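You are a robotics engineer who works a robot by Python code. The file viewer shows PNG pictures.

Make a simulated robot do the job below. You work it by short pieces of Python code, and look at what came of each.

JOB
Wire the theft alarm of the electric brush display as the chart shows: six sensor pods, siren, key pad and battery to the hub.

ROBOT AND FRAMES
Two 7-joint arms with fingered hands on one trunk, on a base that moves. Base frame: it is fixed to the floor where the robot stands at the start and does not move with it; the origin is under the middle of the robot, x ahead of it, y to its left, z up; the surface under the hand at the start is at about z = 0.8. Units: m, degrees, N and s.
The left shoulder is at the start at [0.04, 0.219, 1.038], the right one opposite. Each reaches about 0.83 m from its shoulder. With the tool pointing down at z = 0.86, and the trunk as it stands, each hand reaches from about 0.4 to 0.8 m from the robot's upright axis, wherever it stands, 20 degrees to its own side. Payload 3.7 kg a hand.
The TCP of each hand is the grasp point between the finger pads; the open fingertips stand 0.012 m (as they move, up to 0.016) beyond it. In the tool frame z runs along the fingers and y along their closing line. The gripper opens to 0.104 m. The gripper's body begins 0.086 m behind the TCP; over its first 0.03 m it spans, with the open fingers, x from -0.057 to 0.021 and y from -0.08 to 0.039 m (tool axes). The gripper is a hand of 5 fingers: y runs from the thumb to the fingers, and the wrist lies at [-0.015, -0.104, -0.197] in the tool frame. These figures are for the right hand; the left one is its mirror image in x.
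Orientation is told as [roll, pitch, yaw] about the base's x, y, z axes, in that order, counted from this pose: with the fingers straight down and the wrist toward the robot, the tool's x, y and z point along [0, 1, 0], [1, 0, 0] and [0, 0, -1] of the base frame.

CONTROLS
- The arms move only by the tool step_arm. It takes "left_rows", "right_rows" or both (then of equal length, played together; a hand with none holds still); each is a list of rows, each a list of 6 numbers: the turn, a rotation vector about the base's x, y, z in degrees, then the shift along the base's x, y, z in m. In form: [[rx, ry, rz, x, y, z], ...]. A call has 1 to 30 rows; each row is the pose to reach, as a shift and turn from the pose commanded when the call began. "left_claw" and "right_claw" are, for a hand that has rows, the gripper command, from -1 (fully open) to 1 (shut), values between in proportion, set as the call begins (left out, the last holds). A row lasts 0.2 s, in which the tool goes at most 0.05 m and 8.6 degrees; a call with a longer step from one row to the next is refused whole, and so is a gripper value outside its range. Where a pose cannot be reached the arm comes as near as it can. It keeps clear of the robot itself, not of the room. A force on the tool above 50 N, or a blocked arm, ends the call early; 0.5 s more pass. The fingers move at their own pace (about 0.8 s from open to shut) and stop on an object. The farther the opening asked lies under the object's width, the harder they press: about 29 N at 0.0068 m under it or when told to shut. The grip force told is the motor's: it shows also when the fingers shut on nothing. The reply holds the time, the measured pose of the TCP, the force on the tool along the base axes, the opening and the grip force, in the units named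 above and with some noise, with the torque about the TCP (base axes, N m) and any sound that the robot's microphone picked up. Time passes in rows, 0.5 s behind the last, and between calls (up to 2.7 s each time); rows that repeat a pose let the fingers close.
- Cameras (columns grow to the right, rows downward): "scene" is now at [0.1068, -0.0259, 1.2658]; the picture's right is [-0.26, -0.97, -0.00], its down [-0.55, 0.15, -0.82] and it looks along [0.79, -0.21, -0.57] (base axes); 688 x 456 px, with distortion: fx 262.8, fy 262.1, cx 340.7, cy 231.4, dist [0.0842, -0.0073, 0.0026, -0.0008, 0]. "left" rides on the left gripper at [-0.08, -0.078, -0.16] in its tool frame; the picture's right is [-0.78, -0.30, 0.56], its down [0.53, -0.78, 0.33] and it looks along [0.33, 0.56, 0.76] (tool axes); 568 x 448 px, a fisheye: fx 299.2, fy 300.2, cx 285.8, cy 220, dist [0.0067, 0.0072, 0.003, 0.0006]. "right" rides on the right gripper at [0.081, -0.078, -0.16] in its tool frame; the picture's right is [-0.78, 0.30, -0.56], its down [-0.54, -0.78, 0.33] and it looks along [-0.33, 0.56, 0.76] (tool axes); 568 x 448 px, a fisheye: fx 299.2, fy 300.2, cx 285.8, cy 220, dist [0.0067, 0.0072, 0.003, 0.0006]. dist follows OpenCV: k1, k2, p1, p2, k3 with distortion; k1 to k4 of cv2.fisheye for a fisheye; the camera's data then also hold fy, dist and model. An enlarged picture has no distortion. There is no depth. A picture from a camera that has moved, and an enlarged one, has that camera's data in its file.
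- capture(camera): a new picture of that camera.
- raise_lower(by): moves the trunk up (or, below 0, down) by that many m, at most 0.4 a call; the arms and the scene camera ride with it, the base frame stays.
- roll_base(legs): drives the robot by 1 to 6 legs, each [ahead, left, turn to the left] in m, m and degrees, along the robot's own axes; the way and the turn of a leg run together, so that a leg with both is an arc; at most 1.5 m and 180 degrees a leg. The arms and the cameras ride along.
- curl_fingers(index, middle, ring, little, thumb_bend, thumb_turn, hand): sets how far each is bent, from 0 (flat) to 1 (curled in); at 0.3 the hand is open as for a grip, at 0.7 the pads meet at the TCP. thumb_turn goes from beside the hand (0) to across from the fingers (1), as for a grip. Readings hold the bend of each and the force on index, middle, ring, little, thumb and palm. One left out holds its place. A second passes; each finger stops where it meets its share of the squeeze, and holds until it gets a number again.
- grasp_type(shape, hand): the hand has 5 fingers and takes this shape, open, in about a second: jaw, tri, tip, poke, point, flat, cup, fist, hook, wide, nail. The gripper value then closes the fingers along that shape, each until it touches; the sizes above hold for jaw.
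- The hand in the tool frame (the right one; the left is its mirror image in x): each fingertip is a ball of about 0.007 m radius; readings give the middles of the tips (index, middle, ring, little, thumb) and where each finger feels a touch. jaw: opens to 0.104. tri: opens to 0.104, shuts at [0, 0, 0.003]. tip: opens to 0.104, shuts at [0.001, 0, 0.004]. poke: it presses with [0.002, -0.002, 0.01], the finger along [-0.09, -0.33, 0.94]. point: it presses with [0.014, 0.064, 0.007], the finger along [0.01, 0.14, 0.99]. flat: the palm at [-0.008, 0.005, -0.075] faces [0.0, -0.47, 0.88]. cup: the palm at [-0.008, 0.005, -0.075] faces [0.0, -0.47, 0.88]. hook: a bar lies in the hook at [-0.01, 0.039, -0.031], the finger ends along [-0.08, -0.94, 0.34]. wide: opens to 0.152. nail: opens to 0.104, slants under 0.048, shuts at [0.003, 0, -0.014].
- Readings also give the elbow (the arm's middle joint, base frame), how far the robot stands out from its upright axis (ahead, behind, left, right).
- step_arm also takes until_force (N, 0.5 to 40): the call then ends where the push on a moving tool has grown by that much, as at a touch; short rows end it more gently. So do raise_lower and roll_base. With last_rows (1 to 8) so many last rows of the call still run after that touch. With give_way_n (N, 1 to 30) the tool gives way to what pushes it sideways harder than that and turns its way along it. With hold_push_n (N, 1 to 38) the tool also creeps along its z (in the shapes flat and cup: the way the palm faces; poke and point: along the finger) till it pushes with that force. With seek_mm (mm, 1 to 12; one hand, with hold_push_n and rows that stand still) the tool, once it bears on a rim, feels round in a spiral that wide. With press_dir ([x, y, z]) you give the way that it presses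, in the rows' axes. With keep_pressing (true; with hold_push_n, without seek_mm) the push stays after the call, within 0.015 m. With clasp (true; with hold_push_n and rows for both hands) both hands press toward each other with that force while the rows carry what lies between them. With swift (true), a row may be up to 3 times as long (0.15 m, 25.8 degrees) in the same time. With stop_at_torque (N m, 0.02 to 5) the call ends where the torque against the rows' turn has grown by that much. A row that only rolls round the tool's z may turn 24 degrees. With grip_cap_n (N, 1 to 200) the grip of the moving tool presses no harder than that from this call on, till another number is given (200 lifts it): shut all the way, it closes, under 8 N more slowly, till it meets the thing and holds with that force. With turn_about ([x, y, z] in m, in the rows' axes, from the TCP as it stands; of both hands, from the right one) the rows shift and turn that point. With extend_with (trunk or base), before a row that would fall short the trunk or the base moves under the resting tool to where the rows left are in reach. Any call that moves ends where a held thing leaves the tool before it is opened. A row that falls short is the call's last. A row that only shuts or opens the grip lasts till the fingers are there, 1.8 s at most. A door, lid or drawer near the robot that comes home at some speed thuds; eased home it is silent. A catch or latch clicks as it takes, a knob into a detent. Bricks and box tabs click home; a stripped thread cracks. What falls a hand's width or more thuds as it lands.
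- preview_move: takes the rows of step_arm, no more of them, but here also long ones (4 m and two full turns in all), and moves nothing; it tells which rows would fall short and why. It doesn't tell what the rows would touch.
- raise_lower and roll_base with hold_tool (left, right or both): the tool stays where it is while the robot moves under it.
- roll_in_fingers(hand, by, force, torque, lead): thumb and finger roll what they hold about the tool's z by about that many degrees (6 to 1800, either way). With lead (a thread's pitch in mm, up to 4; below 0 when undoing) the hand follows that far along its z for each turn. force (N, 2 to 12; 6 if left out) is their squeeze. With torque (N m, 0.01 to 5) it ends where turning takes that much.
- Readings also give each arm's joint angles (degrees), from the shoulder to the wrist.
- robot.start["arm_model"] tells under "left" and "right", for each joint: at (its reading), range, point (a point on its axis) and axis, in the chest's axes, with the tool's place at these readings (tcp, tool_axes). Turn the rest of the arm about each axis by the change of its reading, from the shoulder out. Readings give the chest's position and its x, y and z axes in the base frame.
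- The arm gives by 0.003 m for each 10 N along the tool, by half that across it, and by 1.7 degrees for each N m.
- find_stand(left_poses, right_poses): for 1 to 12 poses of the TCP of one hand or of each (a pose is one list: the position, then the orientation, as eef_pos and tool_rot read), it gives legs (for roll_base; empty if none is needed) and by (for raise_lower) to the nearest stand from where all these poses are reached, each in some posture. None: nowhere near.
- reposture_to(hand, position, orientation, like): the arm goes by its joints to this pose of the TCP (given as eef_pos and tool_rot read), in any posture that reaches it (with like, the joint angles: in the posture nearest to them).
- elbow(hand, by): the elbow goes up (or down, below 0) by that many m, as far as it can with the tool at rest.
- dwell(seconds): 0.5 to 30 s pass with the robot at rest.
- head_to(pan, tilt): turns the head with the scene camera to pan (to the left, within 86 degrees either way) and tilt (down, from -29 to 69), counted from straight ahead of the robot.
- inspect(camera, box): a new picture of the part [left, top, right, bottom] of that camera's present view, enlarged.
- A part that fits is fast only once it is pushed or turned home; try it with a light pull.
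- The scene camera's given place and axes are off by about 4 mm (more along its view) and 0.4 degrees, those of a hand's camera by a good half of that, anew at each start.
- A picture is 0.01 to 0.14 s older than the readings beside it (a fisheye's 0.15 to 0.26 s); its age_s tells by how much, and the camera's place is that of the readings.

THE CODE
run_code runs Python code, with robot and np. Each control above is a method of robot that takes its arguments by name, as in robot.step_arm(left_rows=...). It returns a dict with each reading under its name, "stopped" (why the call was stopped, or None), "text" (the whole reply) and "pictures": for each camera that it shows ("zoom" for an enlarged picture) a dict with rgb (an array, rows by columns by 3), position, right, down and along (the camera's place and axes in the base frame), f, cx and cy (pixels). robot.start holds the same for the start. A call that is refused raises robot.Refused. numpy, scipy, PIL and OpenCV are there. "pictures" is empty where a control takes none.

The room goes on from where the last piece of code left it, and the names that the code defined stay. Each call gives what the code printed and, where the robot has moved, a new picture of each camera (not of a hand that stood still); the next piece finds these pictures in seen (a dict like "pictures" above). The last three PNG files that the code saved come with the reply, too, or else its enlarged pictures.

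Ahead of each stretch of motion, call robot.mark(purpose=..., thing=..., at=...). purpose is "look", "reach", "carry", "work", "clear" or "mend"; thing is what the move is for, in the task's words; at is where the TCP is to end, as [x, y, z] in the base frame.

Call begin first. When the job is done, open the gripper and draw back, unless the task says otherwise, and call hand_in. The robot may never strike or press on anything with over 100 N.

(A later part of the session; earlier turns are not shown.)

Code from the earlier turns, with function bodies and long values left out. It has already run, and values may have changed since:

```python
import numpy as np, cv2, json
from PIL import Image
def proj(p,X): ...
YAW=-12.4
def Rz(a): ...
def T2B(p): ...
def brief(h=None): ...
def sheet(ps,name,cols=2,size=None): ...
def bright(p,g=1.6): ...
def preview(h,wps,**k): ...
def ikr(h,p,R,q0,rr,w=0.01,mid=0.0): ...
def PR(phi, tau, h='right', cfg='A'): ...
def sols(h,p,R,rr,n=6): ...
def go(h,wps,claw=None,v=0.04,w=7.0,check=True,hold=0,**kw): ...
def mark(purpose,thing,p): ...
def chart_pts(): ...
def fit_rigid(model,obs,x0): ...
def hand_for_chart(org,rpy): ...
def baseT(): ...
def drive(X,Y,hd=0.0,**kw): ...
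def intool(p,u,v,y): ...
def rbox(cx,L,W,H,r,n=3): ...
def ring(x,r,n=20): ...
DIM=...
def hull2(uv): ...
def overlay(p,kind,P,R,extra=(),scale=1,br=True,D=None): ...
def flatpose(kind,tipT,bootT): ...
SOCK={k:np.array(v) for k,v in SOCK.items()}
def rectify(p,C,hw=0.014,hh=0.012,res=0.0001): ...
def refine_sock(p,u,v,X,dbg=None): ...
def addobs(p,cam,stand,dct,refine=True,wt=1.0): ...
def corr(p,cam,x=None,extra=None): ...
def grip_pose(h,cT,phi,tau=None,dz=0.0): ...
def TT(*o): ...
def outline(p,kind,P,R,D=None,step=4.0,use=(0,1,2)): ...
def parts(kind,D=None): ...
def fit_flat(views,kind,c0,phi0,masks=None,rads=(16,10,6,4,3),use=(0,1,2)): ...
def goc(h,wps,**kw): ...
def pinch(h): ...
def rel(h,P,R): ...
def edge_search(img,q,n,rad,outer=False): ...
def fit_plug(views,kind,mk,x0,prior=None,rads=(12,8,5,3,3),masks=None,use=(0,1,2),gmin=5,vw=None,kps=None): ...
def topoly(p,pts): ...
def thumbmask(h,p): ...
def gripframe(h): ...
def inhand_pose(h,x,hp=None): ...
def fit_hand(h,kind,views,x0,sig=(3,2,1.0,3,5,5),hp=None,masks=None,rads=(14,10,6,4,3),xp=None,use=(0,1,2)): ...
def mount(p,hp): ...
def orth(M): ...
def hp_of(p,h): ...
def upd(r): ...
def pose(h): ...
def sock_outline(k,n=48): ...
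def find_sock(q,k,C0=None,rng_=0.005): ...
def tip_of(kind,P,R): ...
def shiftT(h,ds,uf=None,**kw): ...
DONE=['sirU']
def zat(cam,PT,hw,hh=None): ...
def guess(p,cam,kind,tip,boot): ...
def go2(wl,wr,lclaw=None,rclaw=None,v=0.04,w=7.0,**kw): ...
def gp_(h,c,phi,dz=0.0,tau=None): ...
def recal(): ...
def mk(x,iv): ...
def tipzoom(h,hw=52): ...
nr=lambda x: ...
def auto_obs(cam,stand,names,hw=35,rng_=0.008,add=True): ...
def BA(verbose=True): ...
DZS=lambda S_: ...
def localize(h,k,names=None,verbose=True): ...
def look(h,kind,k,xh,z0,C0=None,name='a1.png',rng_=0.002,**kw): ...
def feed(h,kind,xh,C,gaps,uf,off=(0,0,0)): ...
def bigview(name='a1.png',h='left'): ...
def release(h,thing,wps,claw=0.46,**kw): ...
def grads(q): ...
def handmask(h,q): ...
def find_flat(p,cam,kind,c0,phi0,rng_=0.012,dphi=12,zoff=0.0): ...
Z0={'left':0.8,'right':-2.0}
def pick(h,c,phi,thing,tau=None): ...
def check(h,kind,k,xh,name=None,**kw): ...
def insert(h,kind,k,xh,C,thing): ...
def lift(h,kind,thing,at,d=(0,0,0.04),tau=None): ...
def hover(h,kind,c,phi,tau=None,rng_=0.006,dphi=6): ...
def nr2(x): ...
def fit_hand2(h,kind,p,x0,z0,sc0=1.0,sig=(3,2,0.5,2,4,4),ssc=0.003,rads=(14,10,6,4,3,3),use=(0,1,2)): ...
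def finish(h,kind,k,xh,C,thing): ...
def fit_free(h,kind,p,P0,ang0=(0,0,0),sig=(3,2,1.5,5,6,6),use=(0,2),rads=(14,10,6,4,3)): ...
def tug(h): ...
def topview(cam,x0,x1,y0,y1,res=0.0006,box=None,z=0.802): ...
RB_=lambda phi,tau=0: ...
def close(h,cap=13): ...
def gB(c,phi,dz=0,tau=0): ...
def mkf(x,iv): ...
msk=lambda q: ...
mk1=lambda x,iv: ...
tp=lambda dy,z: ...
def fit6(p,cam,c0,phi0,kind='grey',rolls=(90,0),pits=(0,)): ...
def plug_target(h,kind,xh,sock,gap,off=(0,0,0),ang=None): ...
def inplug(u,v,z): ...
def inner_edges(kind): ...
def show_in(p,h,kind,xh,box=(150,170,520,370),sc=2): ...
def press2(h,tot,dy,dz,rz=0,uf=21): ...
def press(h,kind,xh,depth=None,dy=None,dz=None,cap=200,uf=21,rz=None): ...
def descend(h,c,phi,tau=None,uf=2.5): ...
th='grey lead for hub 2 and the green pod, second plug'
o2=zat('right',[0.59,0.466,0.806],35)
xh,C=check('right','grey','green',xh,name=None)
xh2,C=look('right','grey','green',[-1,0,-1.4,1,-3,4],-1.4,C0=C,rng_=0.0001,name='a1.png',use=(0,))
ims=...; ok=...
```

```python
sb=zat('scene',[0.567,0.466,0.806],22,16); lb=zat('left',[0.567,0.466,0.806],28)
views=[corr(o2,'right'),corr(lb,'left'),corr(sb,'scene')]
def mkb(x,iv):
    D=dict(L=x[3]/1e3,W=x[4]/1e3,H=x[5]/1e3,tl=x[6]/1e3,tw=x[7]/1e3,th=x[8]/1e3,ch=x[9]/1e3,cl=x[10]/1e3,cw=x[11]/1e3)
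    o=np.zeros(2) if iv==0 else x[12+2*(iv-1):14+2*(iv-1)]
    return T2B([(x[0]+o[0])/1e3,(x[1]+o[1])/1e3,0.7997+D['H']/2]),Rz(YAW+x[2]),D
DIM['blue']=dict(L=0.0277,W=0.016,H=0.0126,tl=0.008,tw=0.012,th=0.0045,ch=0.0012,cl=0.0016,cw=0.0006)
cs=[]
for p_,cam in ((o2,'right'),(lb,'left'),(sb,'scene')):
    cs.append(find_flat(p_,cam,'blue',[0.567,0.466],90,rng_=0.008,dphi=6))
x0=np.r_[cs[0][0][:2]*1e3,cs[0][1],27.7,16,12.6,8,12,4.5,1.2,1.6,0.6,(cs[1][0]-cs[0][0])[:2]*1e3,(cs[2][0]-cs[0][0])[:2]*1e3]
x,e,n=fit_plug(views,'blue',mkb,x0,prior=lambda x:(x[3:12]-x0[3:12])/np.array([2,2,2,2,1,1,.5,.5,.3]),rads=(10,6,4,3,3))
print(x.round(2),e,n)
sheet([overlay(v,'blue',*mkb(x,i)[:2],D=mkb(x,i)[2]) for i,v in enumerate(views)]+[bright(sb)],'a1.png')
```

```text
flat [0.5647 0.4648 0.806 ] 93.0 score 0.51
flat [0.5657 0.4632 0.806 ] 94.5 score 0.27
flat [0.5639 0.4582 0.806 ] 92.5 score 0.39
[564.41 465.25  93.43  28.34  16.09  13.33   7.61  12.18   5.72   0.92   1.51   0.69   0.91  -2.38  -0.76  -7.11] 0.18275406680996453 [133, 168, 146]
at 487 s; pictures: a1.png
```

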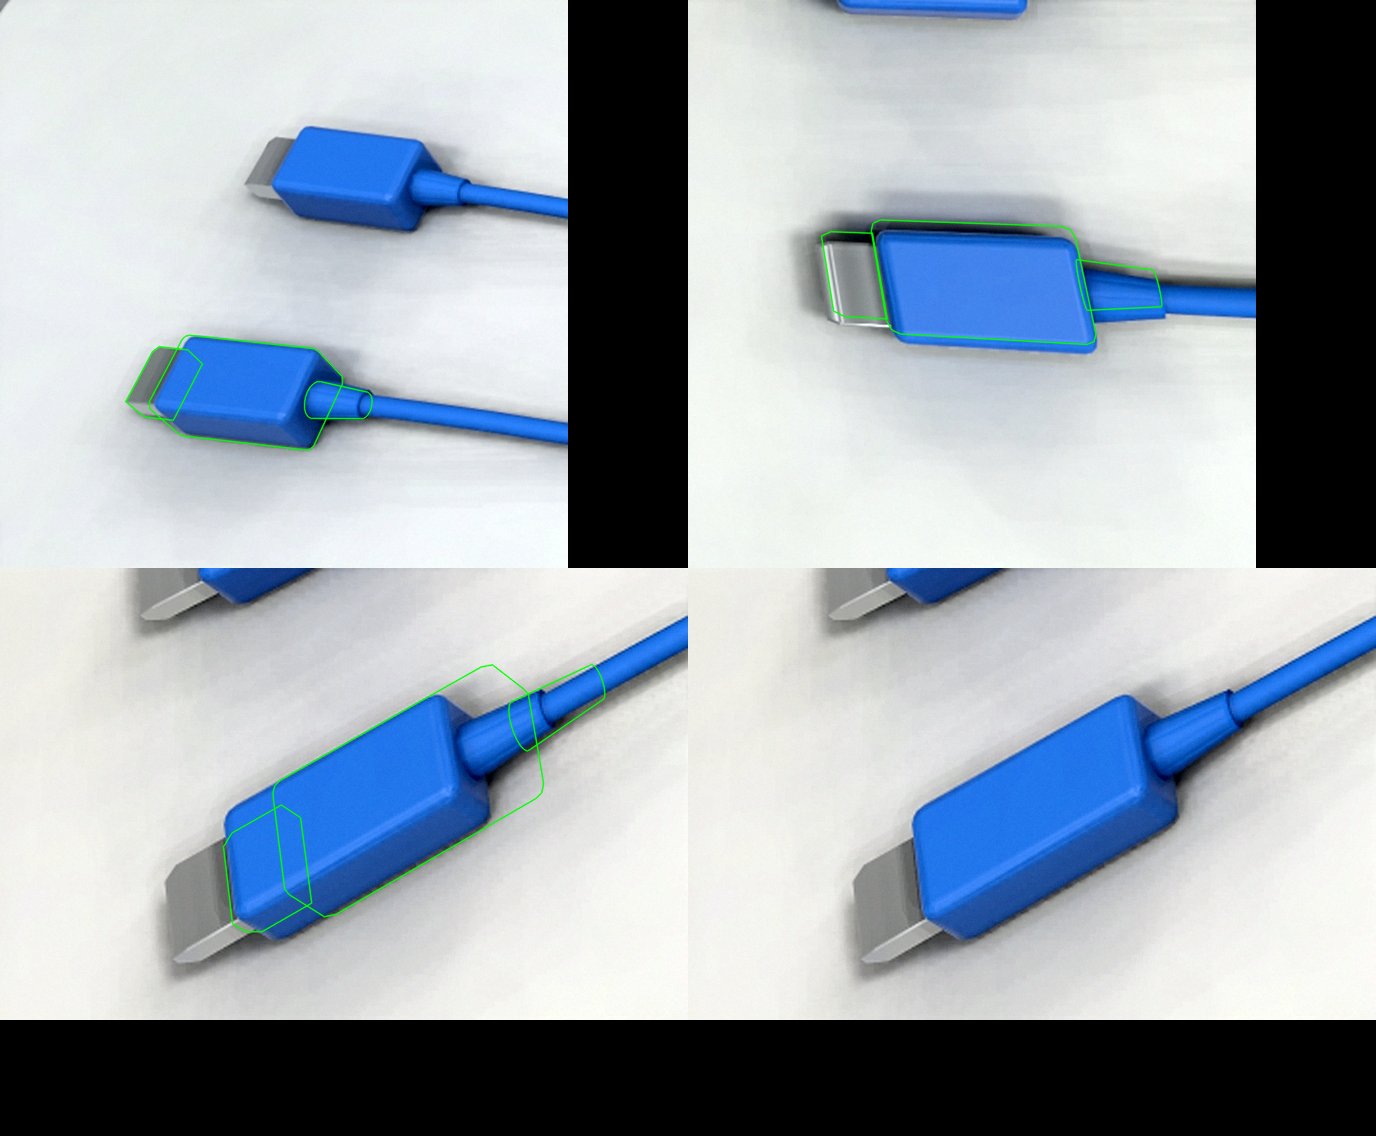

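```python
_corr0=corr
RED=[False]
def corr(p,cam,x=None,extra=None):
    q=_corr0(p,cam,x,extra)
    if RED[0]:
        a=np.asarray(p['rgb']); q['rgb']=np.ascontiguousarray(np.repeat(a[:,:,:1],3,2))
    return q
RED[0]=True
views=[corr(o2,'right'),corr(lb,'left'),corr(sb,'scene')]
cs=[(np.array([0.5647,0.4648,0.806]),93.0)]
for p_,cam,tip,boot in ((lb,'left',(822-688,280),(1162-688,297)),(sb,'scene',(170,925-568),(548,708-568))):
    c,phi=guess(p_,cam,'blue',tip,boot); cs.append(find_flat(p_,cam,'blue',c,phi,rng_=0.002,dphi=4))
x0=np.r_[cs[0][0][:2]*1e3,cs[0][1],27.7,16,12.6,8,12,4.5,1.2,1.6,0.6,(cs[1][0]-cs[0][0])[:2]*1e3,(cs[2][0]-cs[0][0])[:2]*1e3]
x,e,n=fit_plug(views,'blue',mkb,x0,prior=lambda x:(x[3:12]-x0[3:12])/np.array([2,2,2,2,1,1,.5,.5,.3]),rads=(8,6,4,3,3))
print(x.round(2),e,n); xbl=x
sheet([overlay(v,'blue',*mkb(x,i)[:2],D=mkb(x,i)[2]) for i,v in enumerate(views)],'a1.png')
```

```text
flat [0.5638 0.4622 0.806 ] 93.3 score 0.61
flat [0.5638 0.4646 0.806 ] 93.6 score 0.6
[564.51 464.41  93.39  27.66  16.02  13.37   8.22  11.88   6.     0.36   1.61   0.63  -0.51  -1.9   -1.24   0.06] 0.22262743580453398 [137, 193, 198]
at 487 s; pictures: a1.png
```

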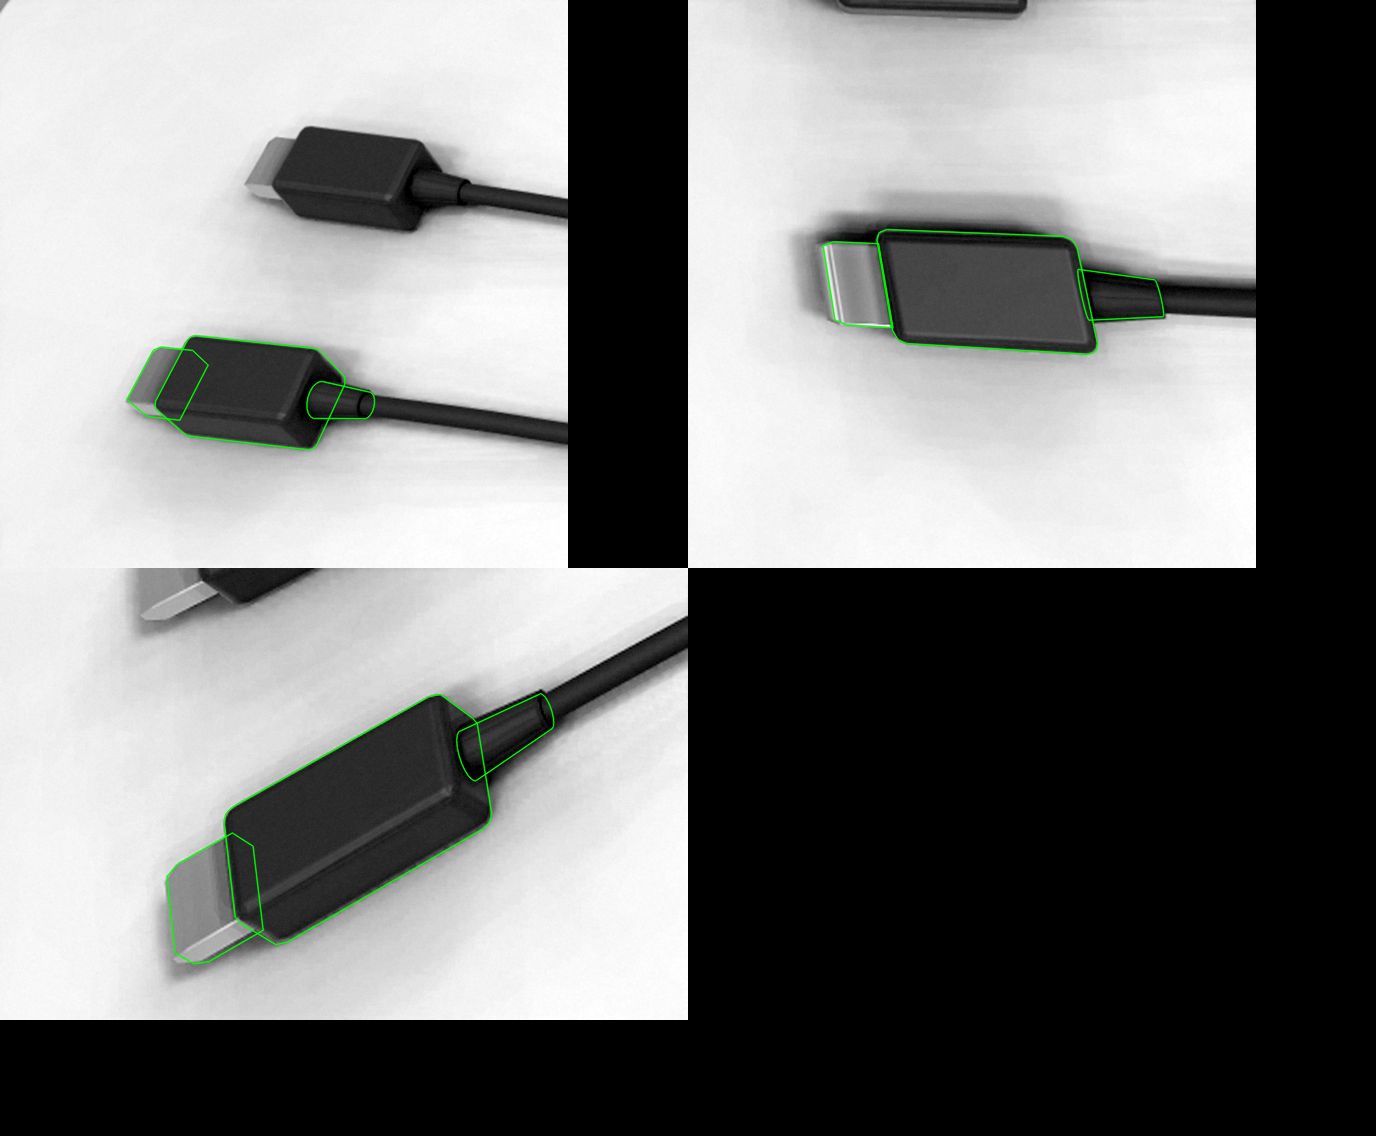

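```python
x0=xbl.copy(); x0[3:12]=[27.7,15.7,12.65,8.8,11.66,4.36,1.3,1.9,0.55]
x,e,n=fit_plug(views,'blue',mkb,x0,prior=lambda x:(x[3:12]-x0[3:12])/np.array([.01,.01,.01,1,.01,.01,.2,.1,.1]),rads=(6,4,3,3))
print(x.round(2),e,n); DIM['blue']=mkb(x,0)[2]
RED[0]=False
def show_at(p,q,kind,P,R,box,sc):
    im=cv2.resize(bright(p)[box[1]:box[3],box[0]:box[2]],None,fx=sc,fy=sc,interpolation=cv2.INTER_CUBIC).copy()
    for a,b in inner_edges(kind):
        uv=(proj(q,np.array([a,b])@R.T+P)-box[:2]+0.5)*sc-0.5
        for t in np.linspace(0,1,int(np.linalg.norm(uv[1]-uv[0])/8)+2):
            x_,y_=uv[0]+(uv[1]-uv[0])*t; cv2.circle(im,(int(x_*16),int(y_*16)),14,(255,0,0),-1,cv2.LINE_AA,4)
    return im
sheet([show_at(sb,views[2],'blue',*mkb(x,2)[:2],(140,230,310,410),4),show_at(lb,views[1],'blue',*mkb(x,1)[:2],(110,200,280,380),4)],'a1.png')
```

```text
[564.5  464.47  93.2   27.7   15.98  13.42   8.19  11.66   4.36  -0.39   1.9    0.41  -0.51  -1.93  -1.24   0.01] 0.3470015368598802 [139, 204, 196]
at 487 s; pictures: a1.png
```

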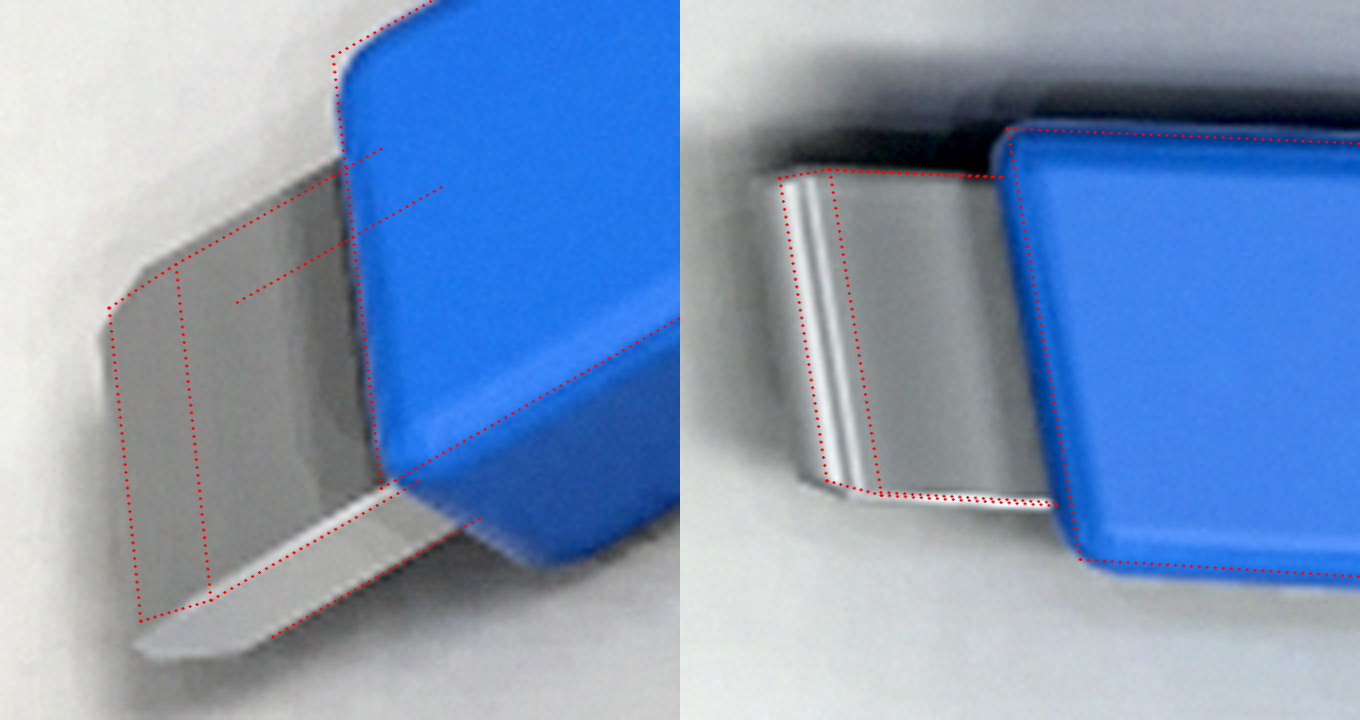

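```python
DIM['blue']=dict(L=0.0277,W=0.01575,H=0.0127,tl=0.009,tw=0.01166,th=0.0044,ch=0.0012,cl=0.0019,cw=0.00055)
RED[0]=True
c,phi=guess(o2,'right','blue',(258,165),(466,190)); c,phi=find_flat(o2,'right','blue',c,phi,rng_=0.003,dphi=5)
w0=release('right',th,None); Z0['right']=-2.0
th='key pad lead, first plug'
mark('reach',th,gp_('right',c,phi,0)[0])
go('right',w0+[gp_('right',[0.66,0.08],25,0.20),gp_('right',[0.60,0.30],70,0.15),gp_('right',c,phi,0.06),gp_('right',c,phi,0.022)],hold=1,v=0.042); brief('right')
c,phi=hover('right','blue',c,phi); Image.fromarray(find_flat.im).save('a1.png')
```

```text
flat [0.6137 0.4673 0.806 ] 91.3 score 0.76
right T [0.6147 0.4652 0.8336] rpyT [40.3  0.2  1.5] F [ 0.7 -0.2  0.4] w 0.0281 g 0.0 ff [0.0, 0.0, 0.0, 0.1, 0.0, 0.1] 
   q [39.6, 4.2, -69.1, 83.7, 11.6, -48.7, 89.0] elbowT [0.391 0.055 0.968]
stopped None t 493.5 []
flat [0.615  0.4678 0.806 ] 90.3 score 0.23
at 493 s; pictures: scene, right, a1.png
```

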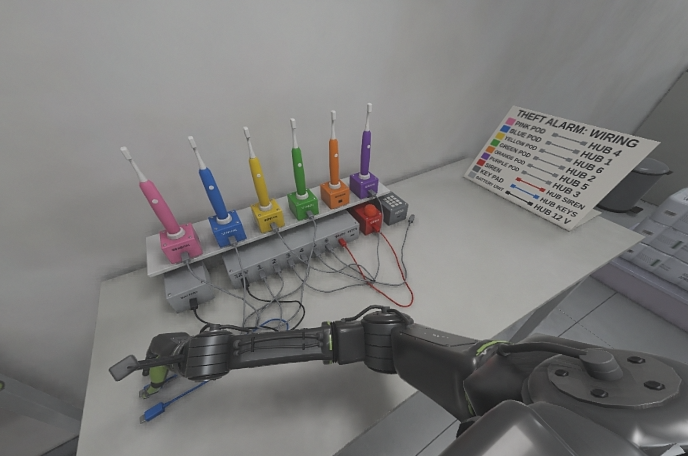

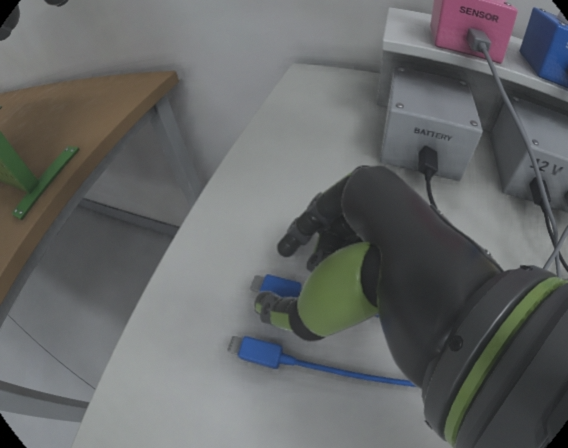

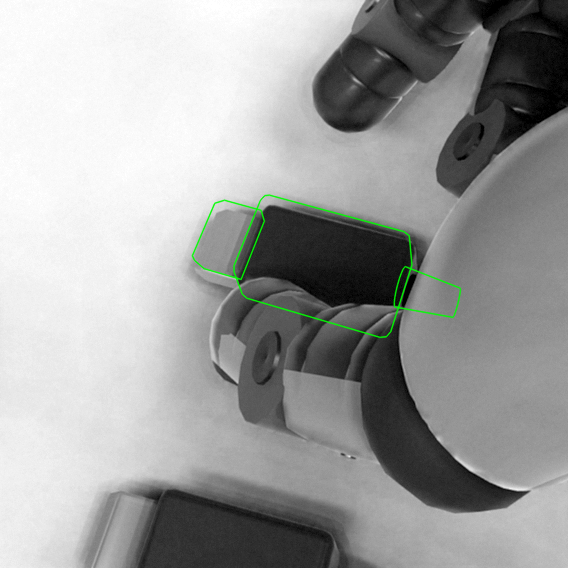

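```python
c,phi=hover('right','blue',np.array([0.6133,0.4675,0.806]),91,rng_=0.0008,dphi=2); ims=[find_flat.im]; S_=SOCK['hK']
if find_flat.sc>0.2 and pick('right',c-Rz(phi)@[0.0015,0,0],phi,th):
    xh=lift('right','blue',th,T2B([0.757,S_[1],0.835]),d=(-0.03,-0.04,0.07)); ims.append(lift.im)
    p=tipzoom('right'); ims.append(show_in(p,'right','blue',xh,box=(150,170,430,380),sc=2))
sheet(ims,'a1.png')
```

```text
flat [0.6134 0.4677 0.806 ] 91.0 score 0.22
right T [0.6131 0.4627 0.8118] rpyT [39.9  0.1  0.9] F [-0.8 -0.5  1. ] w 0.0305 g 0.0 ff [0.2, 0.0, 0.0, 0.0, 0.7, 0.1] 
   q [38.2, 3.9, -70.1, 80.7, 9.0, -45.8, 90.5] elbowT [0.382 0.058 0.962]
stopped stopped in row 7 (right hand): the force on the tool changed by as much as was asked; the commanded pose now lies on the row's line, as far along as the tool got t 495.6 []
pinch [0.6131 0.4653 0.8088] [None, None, None, None, [-0.0066, -0.0243, 0.0108]]
closed w 0.0111 g 11.6 [2.4, 0.0, 0.1, 0.0, 2.9, 0.0] [[0.0014, 0.0053, 0.0043], None, None, None, [-0.0011, -0.0108, 0.0049]]
right T [0.5828 0.4224 0.8805] rpyT [39.8  0.1  0.8] F [-0.6  0.1  0.5] w 0.0142 g 5.6 ff [4.5, 0.0, 0.0, 0.0, 4.5, 0.0] 
   q [39.3, 12.6, -67.9, 102.3, 12.9, -59.9, 91.0] elbowT [0.387 0.01  0.971]
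stopped None t 498.4 []
in hand [ 0.94  1.24 -1.92 -1.17 -3.19  2.31] sc 0.73 tip [23.74  2.15 -0.65] res 0.34 [116]
at 499 s; pictures: scene, right, a1.png
```

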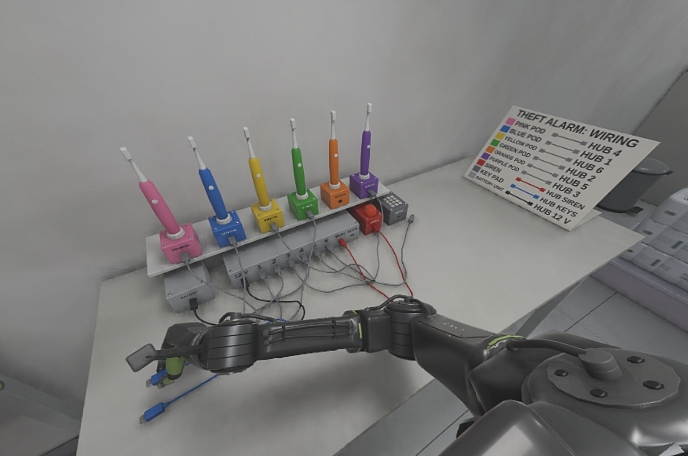

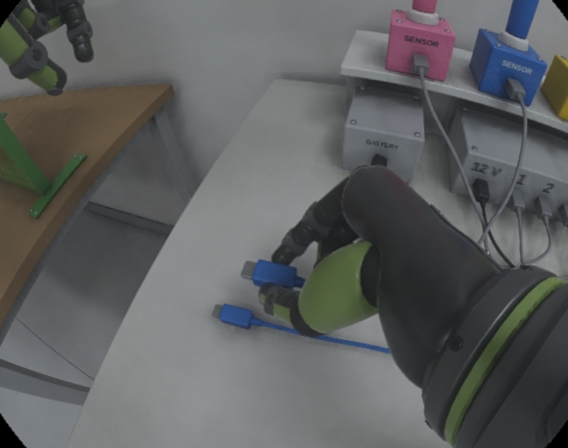

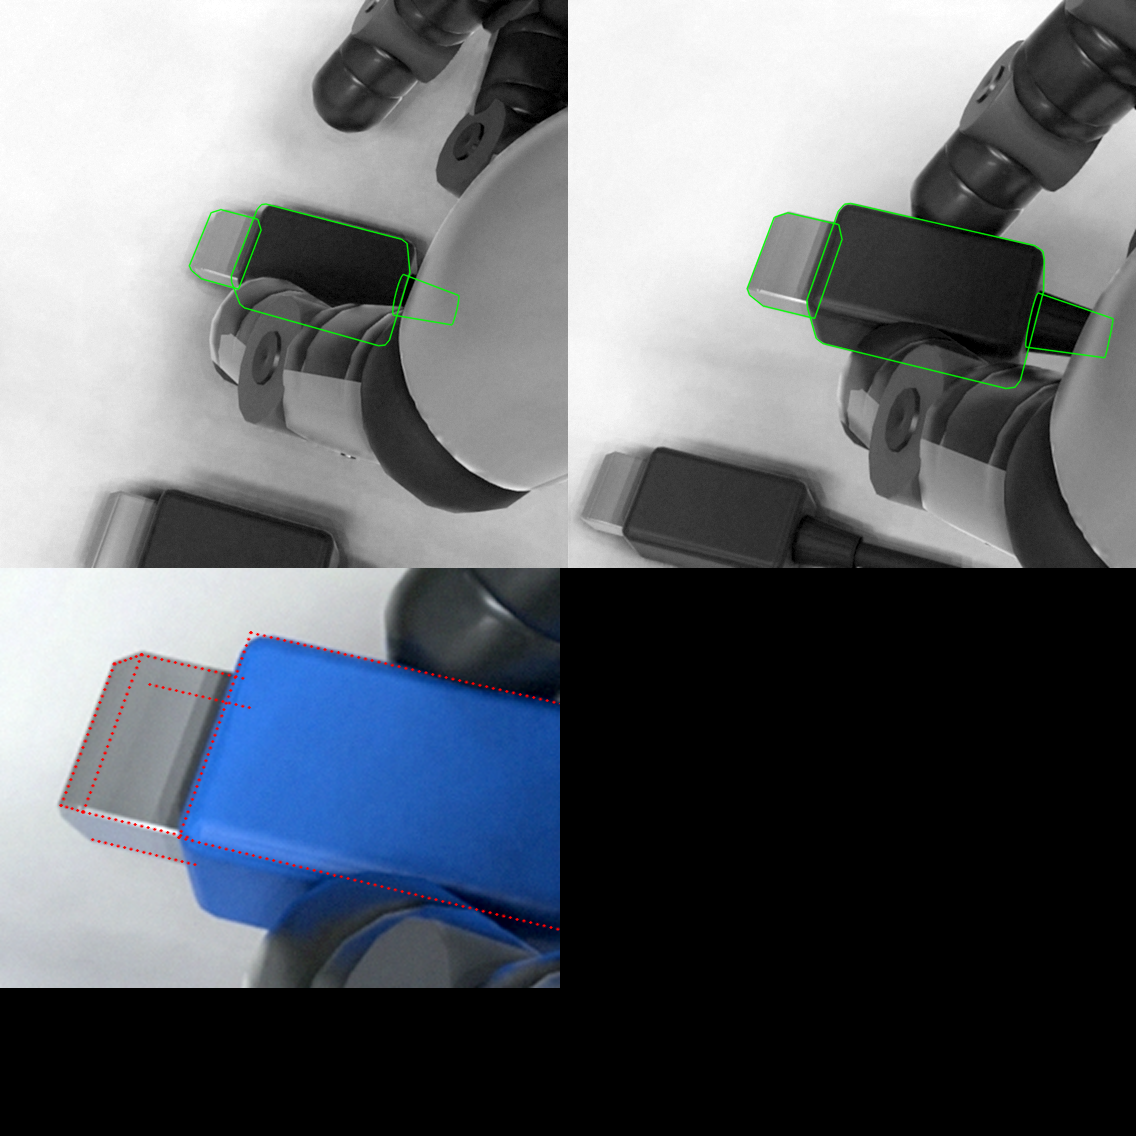

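```python
go('right',[gp_('right',[0.53,0.30],80,0.12),gp_('right',[0.55,0.14],55,0.11)],claw=1.0,grip_cap_n=200,v=0.035); brief('right')
RED[0]=False
im=topview('scene',0.42,0.82,0.0,0.55,res=0.0005); Image.fromarray(im).save('a1.png')
```

```text
right T [0.5494 0.1374 0.9242] rpyT [ 39.5  -0.2 -34.9] F [-0.1 -0.   0.1] w 0.0117 g 13.2 ff [11.9, 0.0, 0.0, 0.1, 11.9, 0.0] 
   q [18.5, 50.8, -48.7, 140.0, 2.3, -78.1, 115.7] elbowT [ 0.259 -0.179  1.012]
stopped None t 501.6 []
at 502 s; pictures: scene, right, a1.png
```

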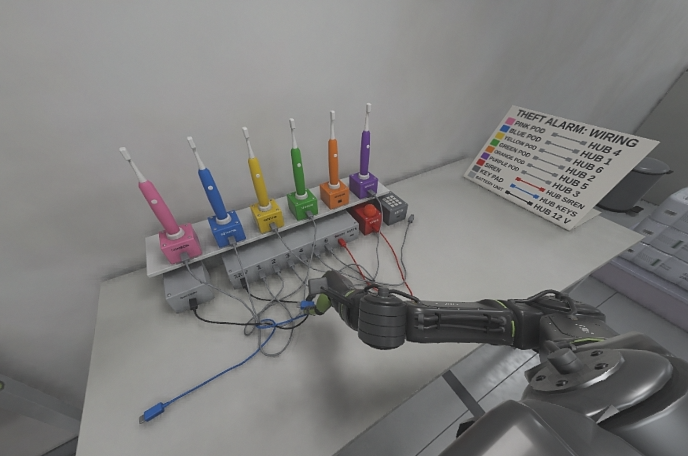

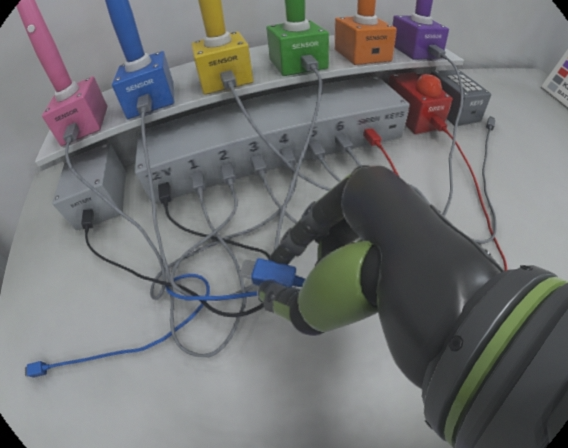

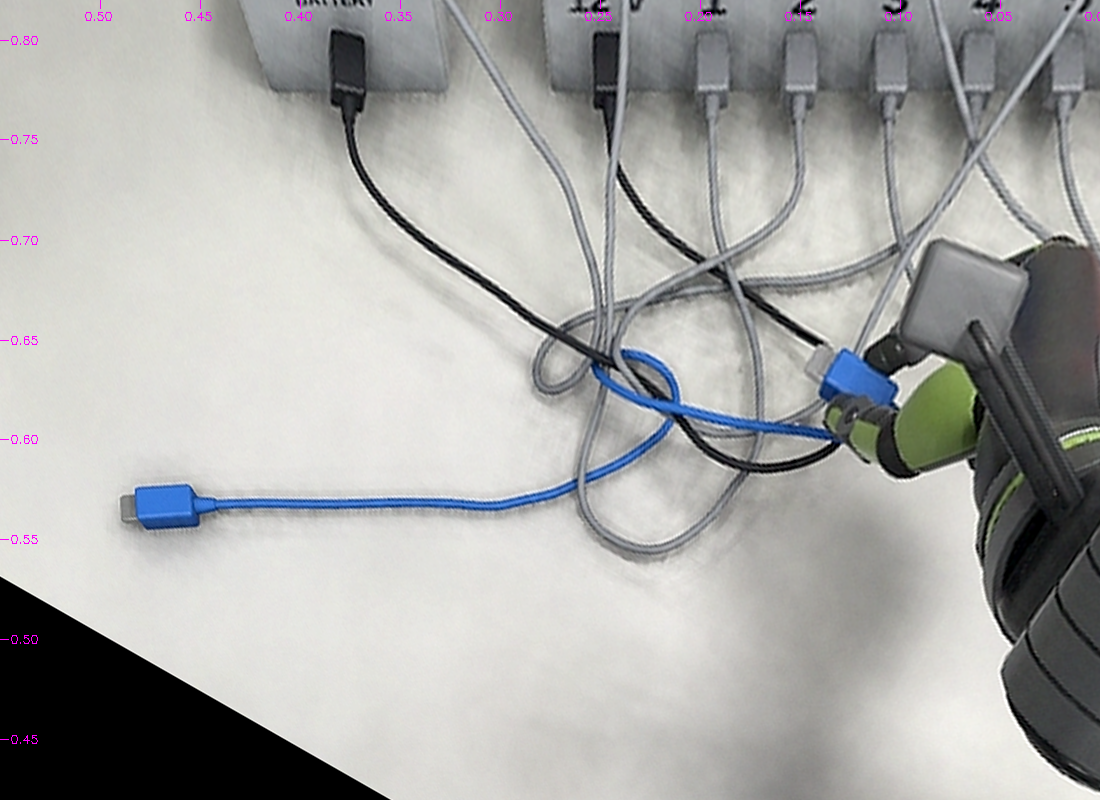

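```python
drive(0.14,0.16); brief('right')
im=topview('scene',0.42,0.82,0.0,0.55,res=0.0005); Image.fromarray(im).save('a1.png')
```

```text
base [0.1396 0.1617 0.1   ] None
right T [0.5503 0.0185 0.924 ] rpyT [ 40.1  -0.2 -34.9] F [ 0.1 -0.2  0.1] w 0.0117 g 12.7 ff [11.9, 0.1, 0.0, 0.0, 12.0, 0.1] 
   q [18.4, 50.8, -48.6, 139.9, 2.1, -77.6, 115.9] elbowT [ 0.261 -0.295  1.01 ]
stopped None t 503.4 []
at 503 s; pictures: scene, right, left, a1.png
```

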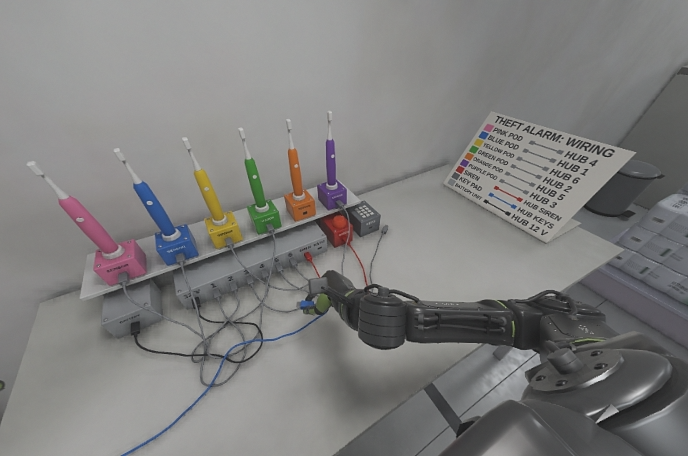

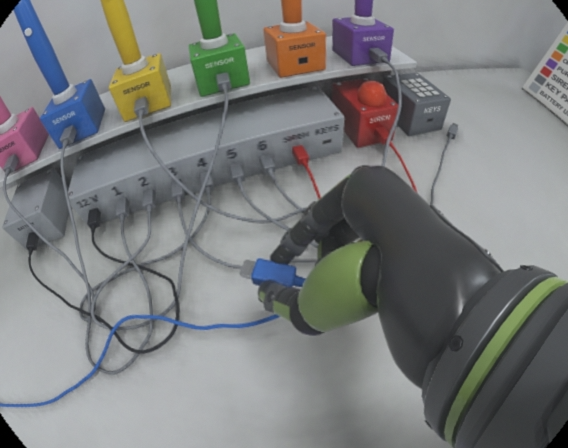

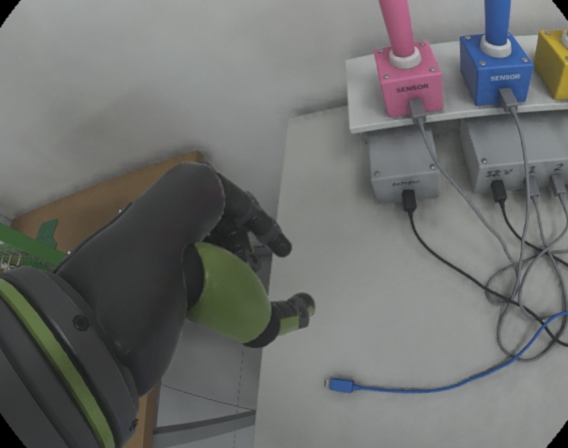

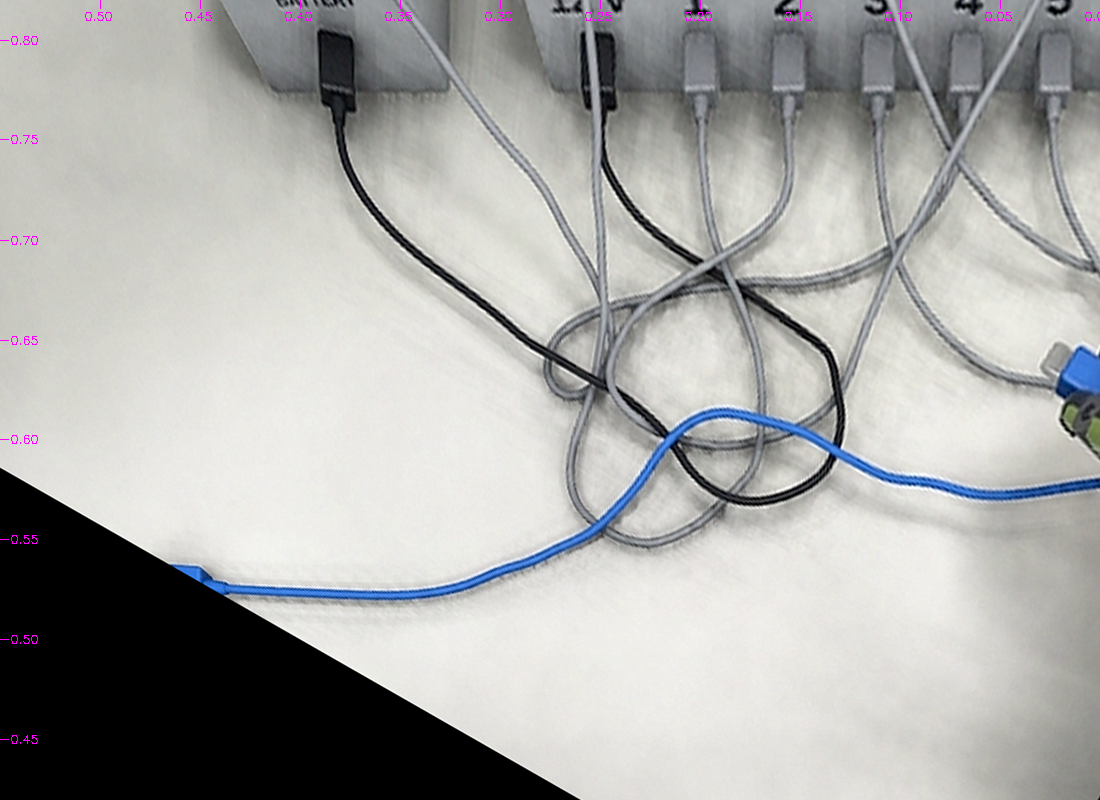

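```python
RED[0]=True
p=tipzoom('right'); xh,im,_=fit_hand2('right','blue',p,xh,Z0['right']); xh[3]*=0.3
wps=[plug_target('right','blue',xh,S_,0.11,off=(0,0.03,0.07),ang=(0,0,20)),plug_target('right','blue',xh,S_,0.045,off=(0,0.003,0.03)),plug_target('right','blue',xh,S_,0.02,off=(0,0,0.003)),plug_target('right','blue',xh,S_,0.008)]
preview('right',wps+[plug_target('right','blue',xh,S_,-0.018)])
go('right',wps,hold=2); brief('right')
xh0=xh.copy(); xh,C=check('right','blue','hK',xh,name=None)
sheet(look.ims+[show_in(look.p,'right','blue',xh,box=(100,160,380,370),sc=2),bright(zat('scene',S_,20,15))[:452,60:628]],'a1.png')
```

```text
in hand [ 1.75  0.72 -1.92 -0.75 -4.49  2.74] sc 1.1 tip [24.5   1.8  -0.13] res 0.31 [120] 
every row is in reach
right T [ 0.7389 -0.1066  0.8358] rpyT [ 35.4   0.  -92.4] F [ 0.6 -0.3  0.7] w 0.008 g 12.8 ff [12.4, 0.1, 0.0, 0.1, 12.5, 0.1] 
   q [36.6, 21.6, -44.2, 81.5, -10.5, -94.8, 135.9] elbowT [ 0.371 -0.165  0.973]
stopped None t 506.5 []
loc ['hK', 'orange'] ex [ 0.44  0.54  2.51 -0.06  0.03  0.03] sd [0.51 0.43 0.24] maxres 0.2 C [ 0.7722 -0.1088  0.8291]
in hand [ 0.24  1.54 -1.98 -6.64 -4.18  6.96] sc 1.63 tip [22.86  4.3  -0.31] res 0.23 [94] 
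socket [ 0.7722 -0.1088  0.8291] score 0.79 | tip-socket mm [-8.23  5.44  1.28] ang [-6.1  0.4  4.5]
at 507 s; pictures: scene, right, a1.png
```

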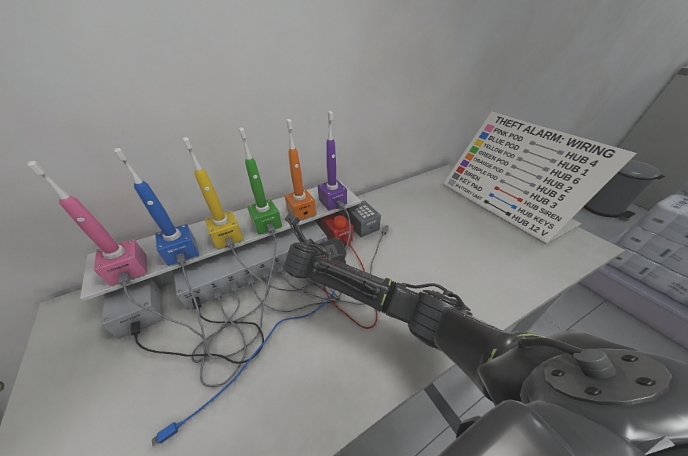

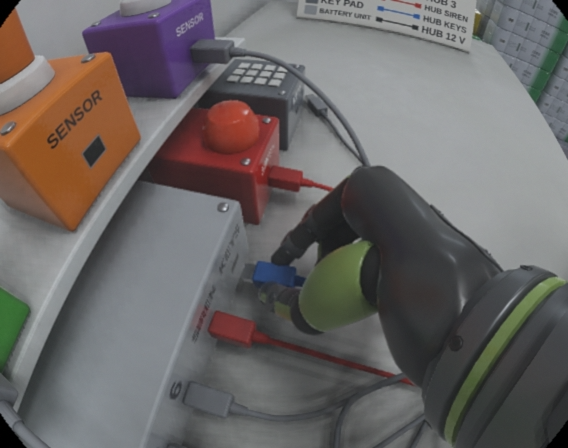

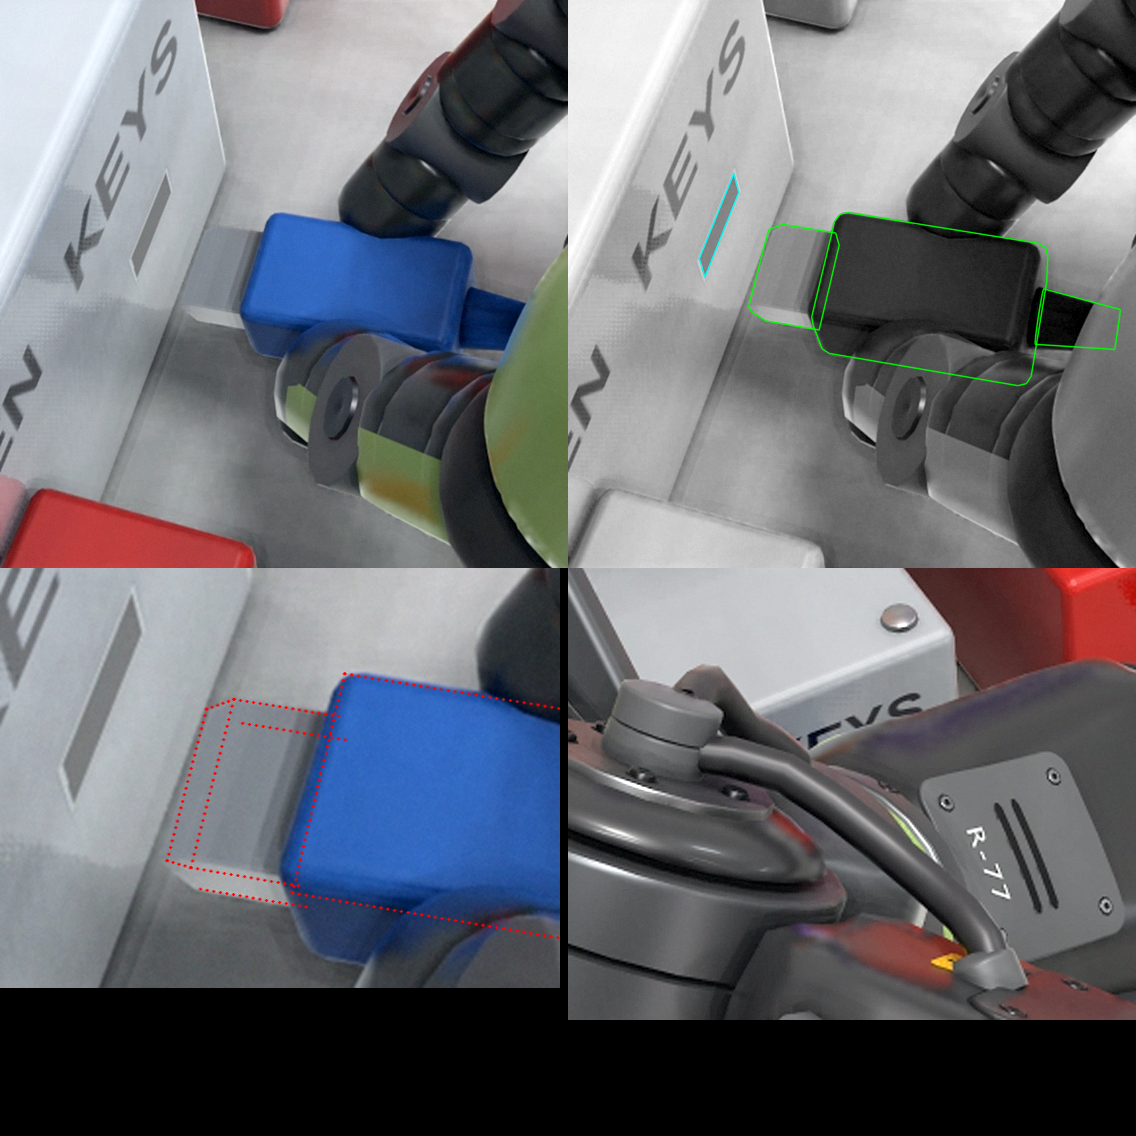

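```python
def corr(p,cam,x=None,extra=None):
    q=_corr0(p,cam,x,extra)
    a=np.asarray(p['rgb'])
    if RED[0]==2:
        b=np.clip(200-2.0*(a[:,:,2].astype(float)-a[:,:,0]),0,255).astype('uint8'); q['rgb']=np.ascontiguousarray(np.repeat(b[:,:,None],3,2))
    elif RED[0]: q['rgb']=np.ascontiguousarray(np.repeat(a[:,:,:1],3,2))
    return q
pn=tipzoom('right'); ims=[]
for nm,p_,x0 in (('closed',pick.closed,[1,1.2,-2,0,0,2]),('now',pn,[0.8,1.6,-2,0,-4,6])):
    for mode in (2,1):
        RED[0]=mode
        x_,im,_=fit_hand2('right','blue',p_,x0,-2.0,sig=(2,2,0.05,0.3,3,3),ssc=0.05,rads=(8,5,4,3,3),use=(0,2) if mode==2 else (0,1,2))
        ims.append(im)
    ims.append(show_in(p_,'right','blue',x_,box=(160,170,500,400),sc=1.67))
RED[0]=1
sheet([cv2.resize(i,None,fx=0.8,fy=0.8) for i in ims],'a1.png',cols=3)
```

```text
in hand [ 1.11  1.11 -2.   -1.89 -0.16  0.83] sc 0.26 tip [23.96  1.44 -1.94] res 0.23 [86] 
in hand [ 1.85  1.2  -2.   -0.01 -1.28  1.21] sc 0.58 tip [24.69  1.68 -1.49] res 0.31 [100] 
in hand [ 0.72  1.75 -2.    0.08  1.59  3.74] sc 0.18 tip [23.51  3.23 -2.63] res 0.28 [67] 
in hand [ 0.82  1.49 -2.   -0.07 -7.55  9.03] sc -1.45 tip [23.19  5.05  1.  ] res 0.5 [104]
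at 507 s; pictures: a1.png
```

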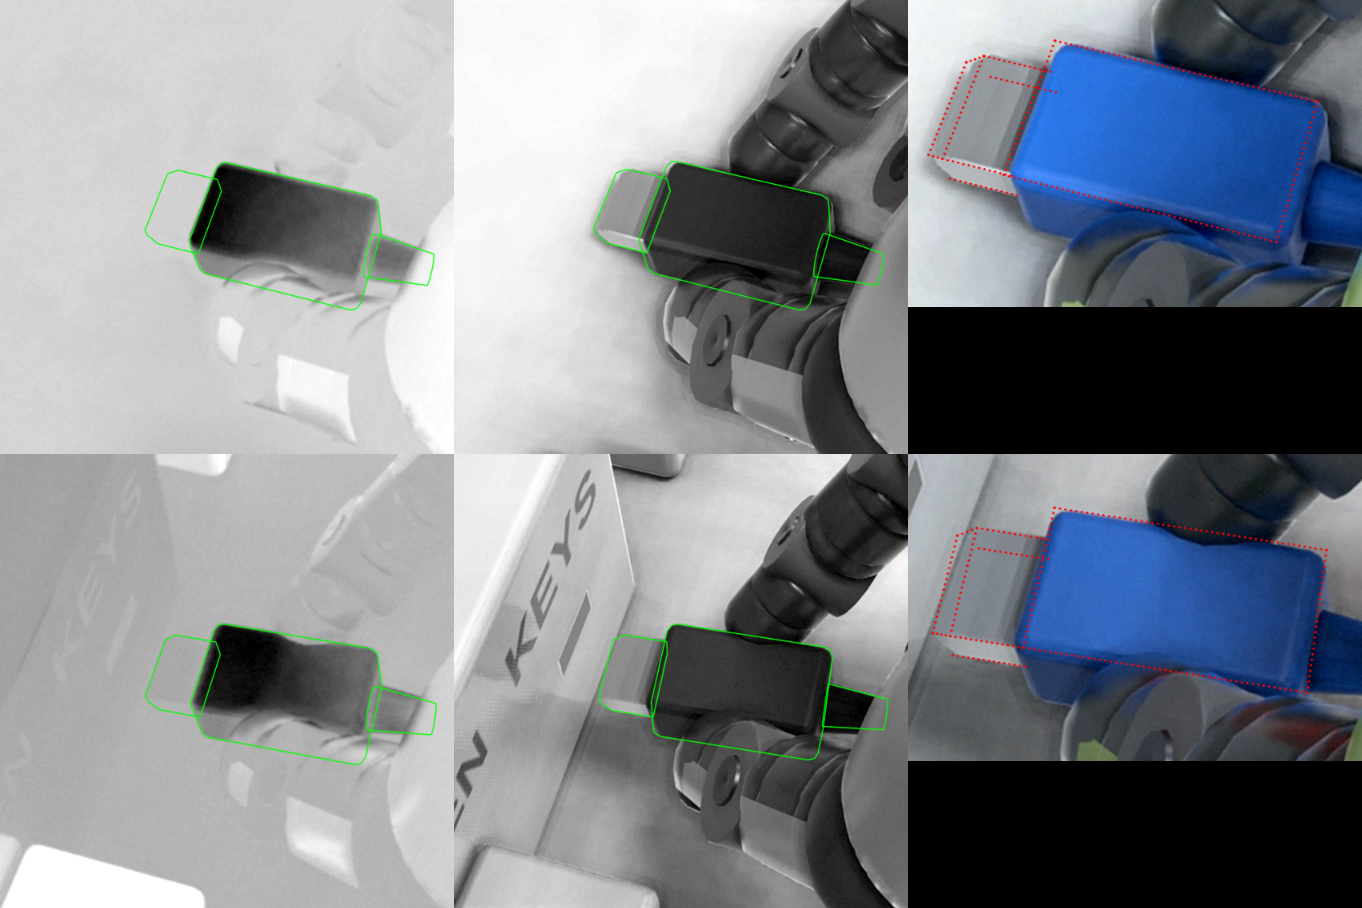

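```python
_fh2=fit_hand2
def fit_hand2(h,kind,p,x0,z0,**kw):
    if kind=='blue':
        RED[0]=2; kw['use']=(0,2); kw.setdefault('sig',(2,2,0.3,0.3,3,3)); kw.setdefault('rads',(10,6,4,3,3)); x0=np.array(x0,float); x0[3]=0
    try: out=_fh2(h,kind,p,x0,z0,**kw)
    finally: RED[0]=0
    return out
RED[0]=0
C=localize('right','hK'); xh,C=look('right','blue','hK',[0.72,1.75,-2,0,1.6,3.7],-1.9,C0=C,rng_=0.0006,name=None)
sheet([show_in(look.p,'right','blue',xh,box=(160,170,500,400),sc=3)],'a1.png',cols=1)
```

```text
loc ['hK', 'orange'] ex [ 0.29  0.26  2.55  0.02 -0.05 -0.02] sd [0.51 0.43 0.24] maxres 0.2 C [ 0.7722 -0.1087  0.8292]
in hand [ 0.7   1.79 -1.89  0.07  1.48  3.84] sc 0.02 tip [23.5   3.31 -2.48] res 0.21 [64] 
socket [ 0.7722 -0.1087  0.8292] score 0.78 | tip-socket mm [-7.78  4.36 -0.99] ang [0.4 6.1 1.4]
at 507 s; pictures: a1.png
```

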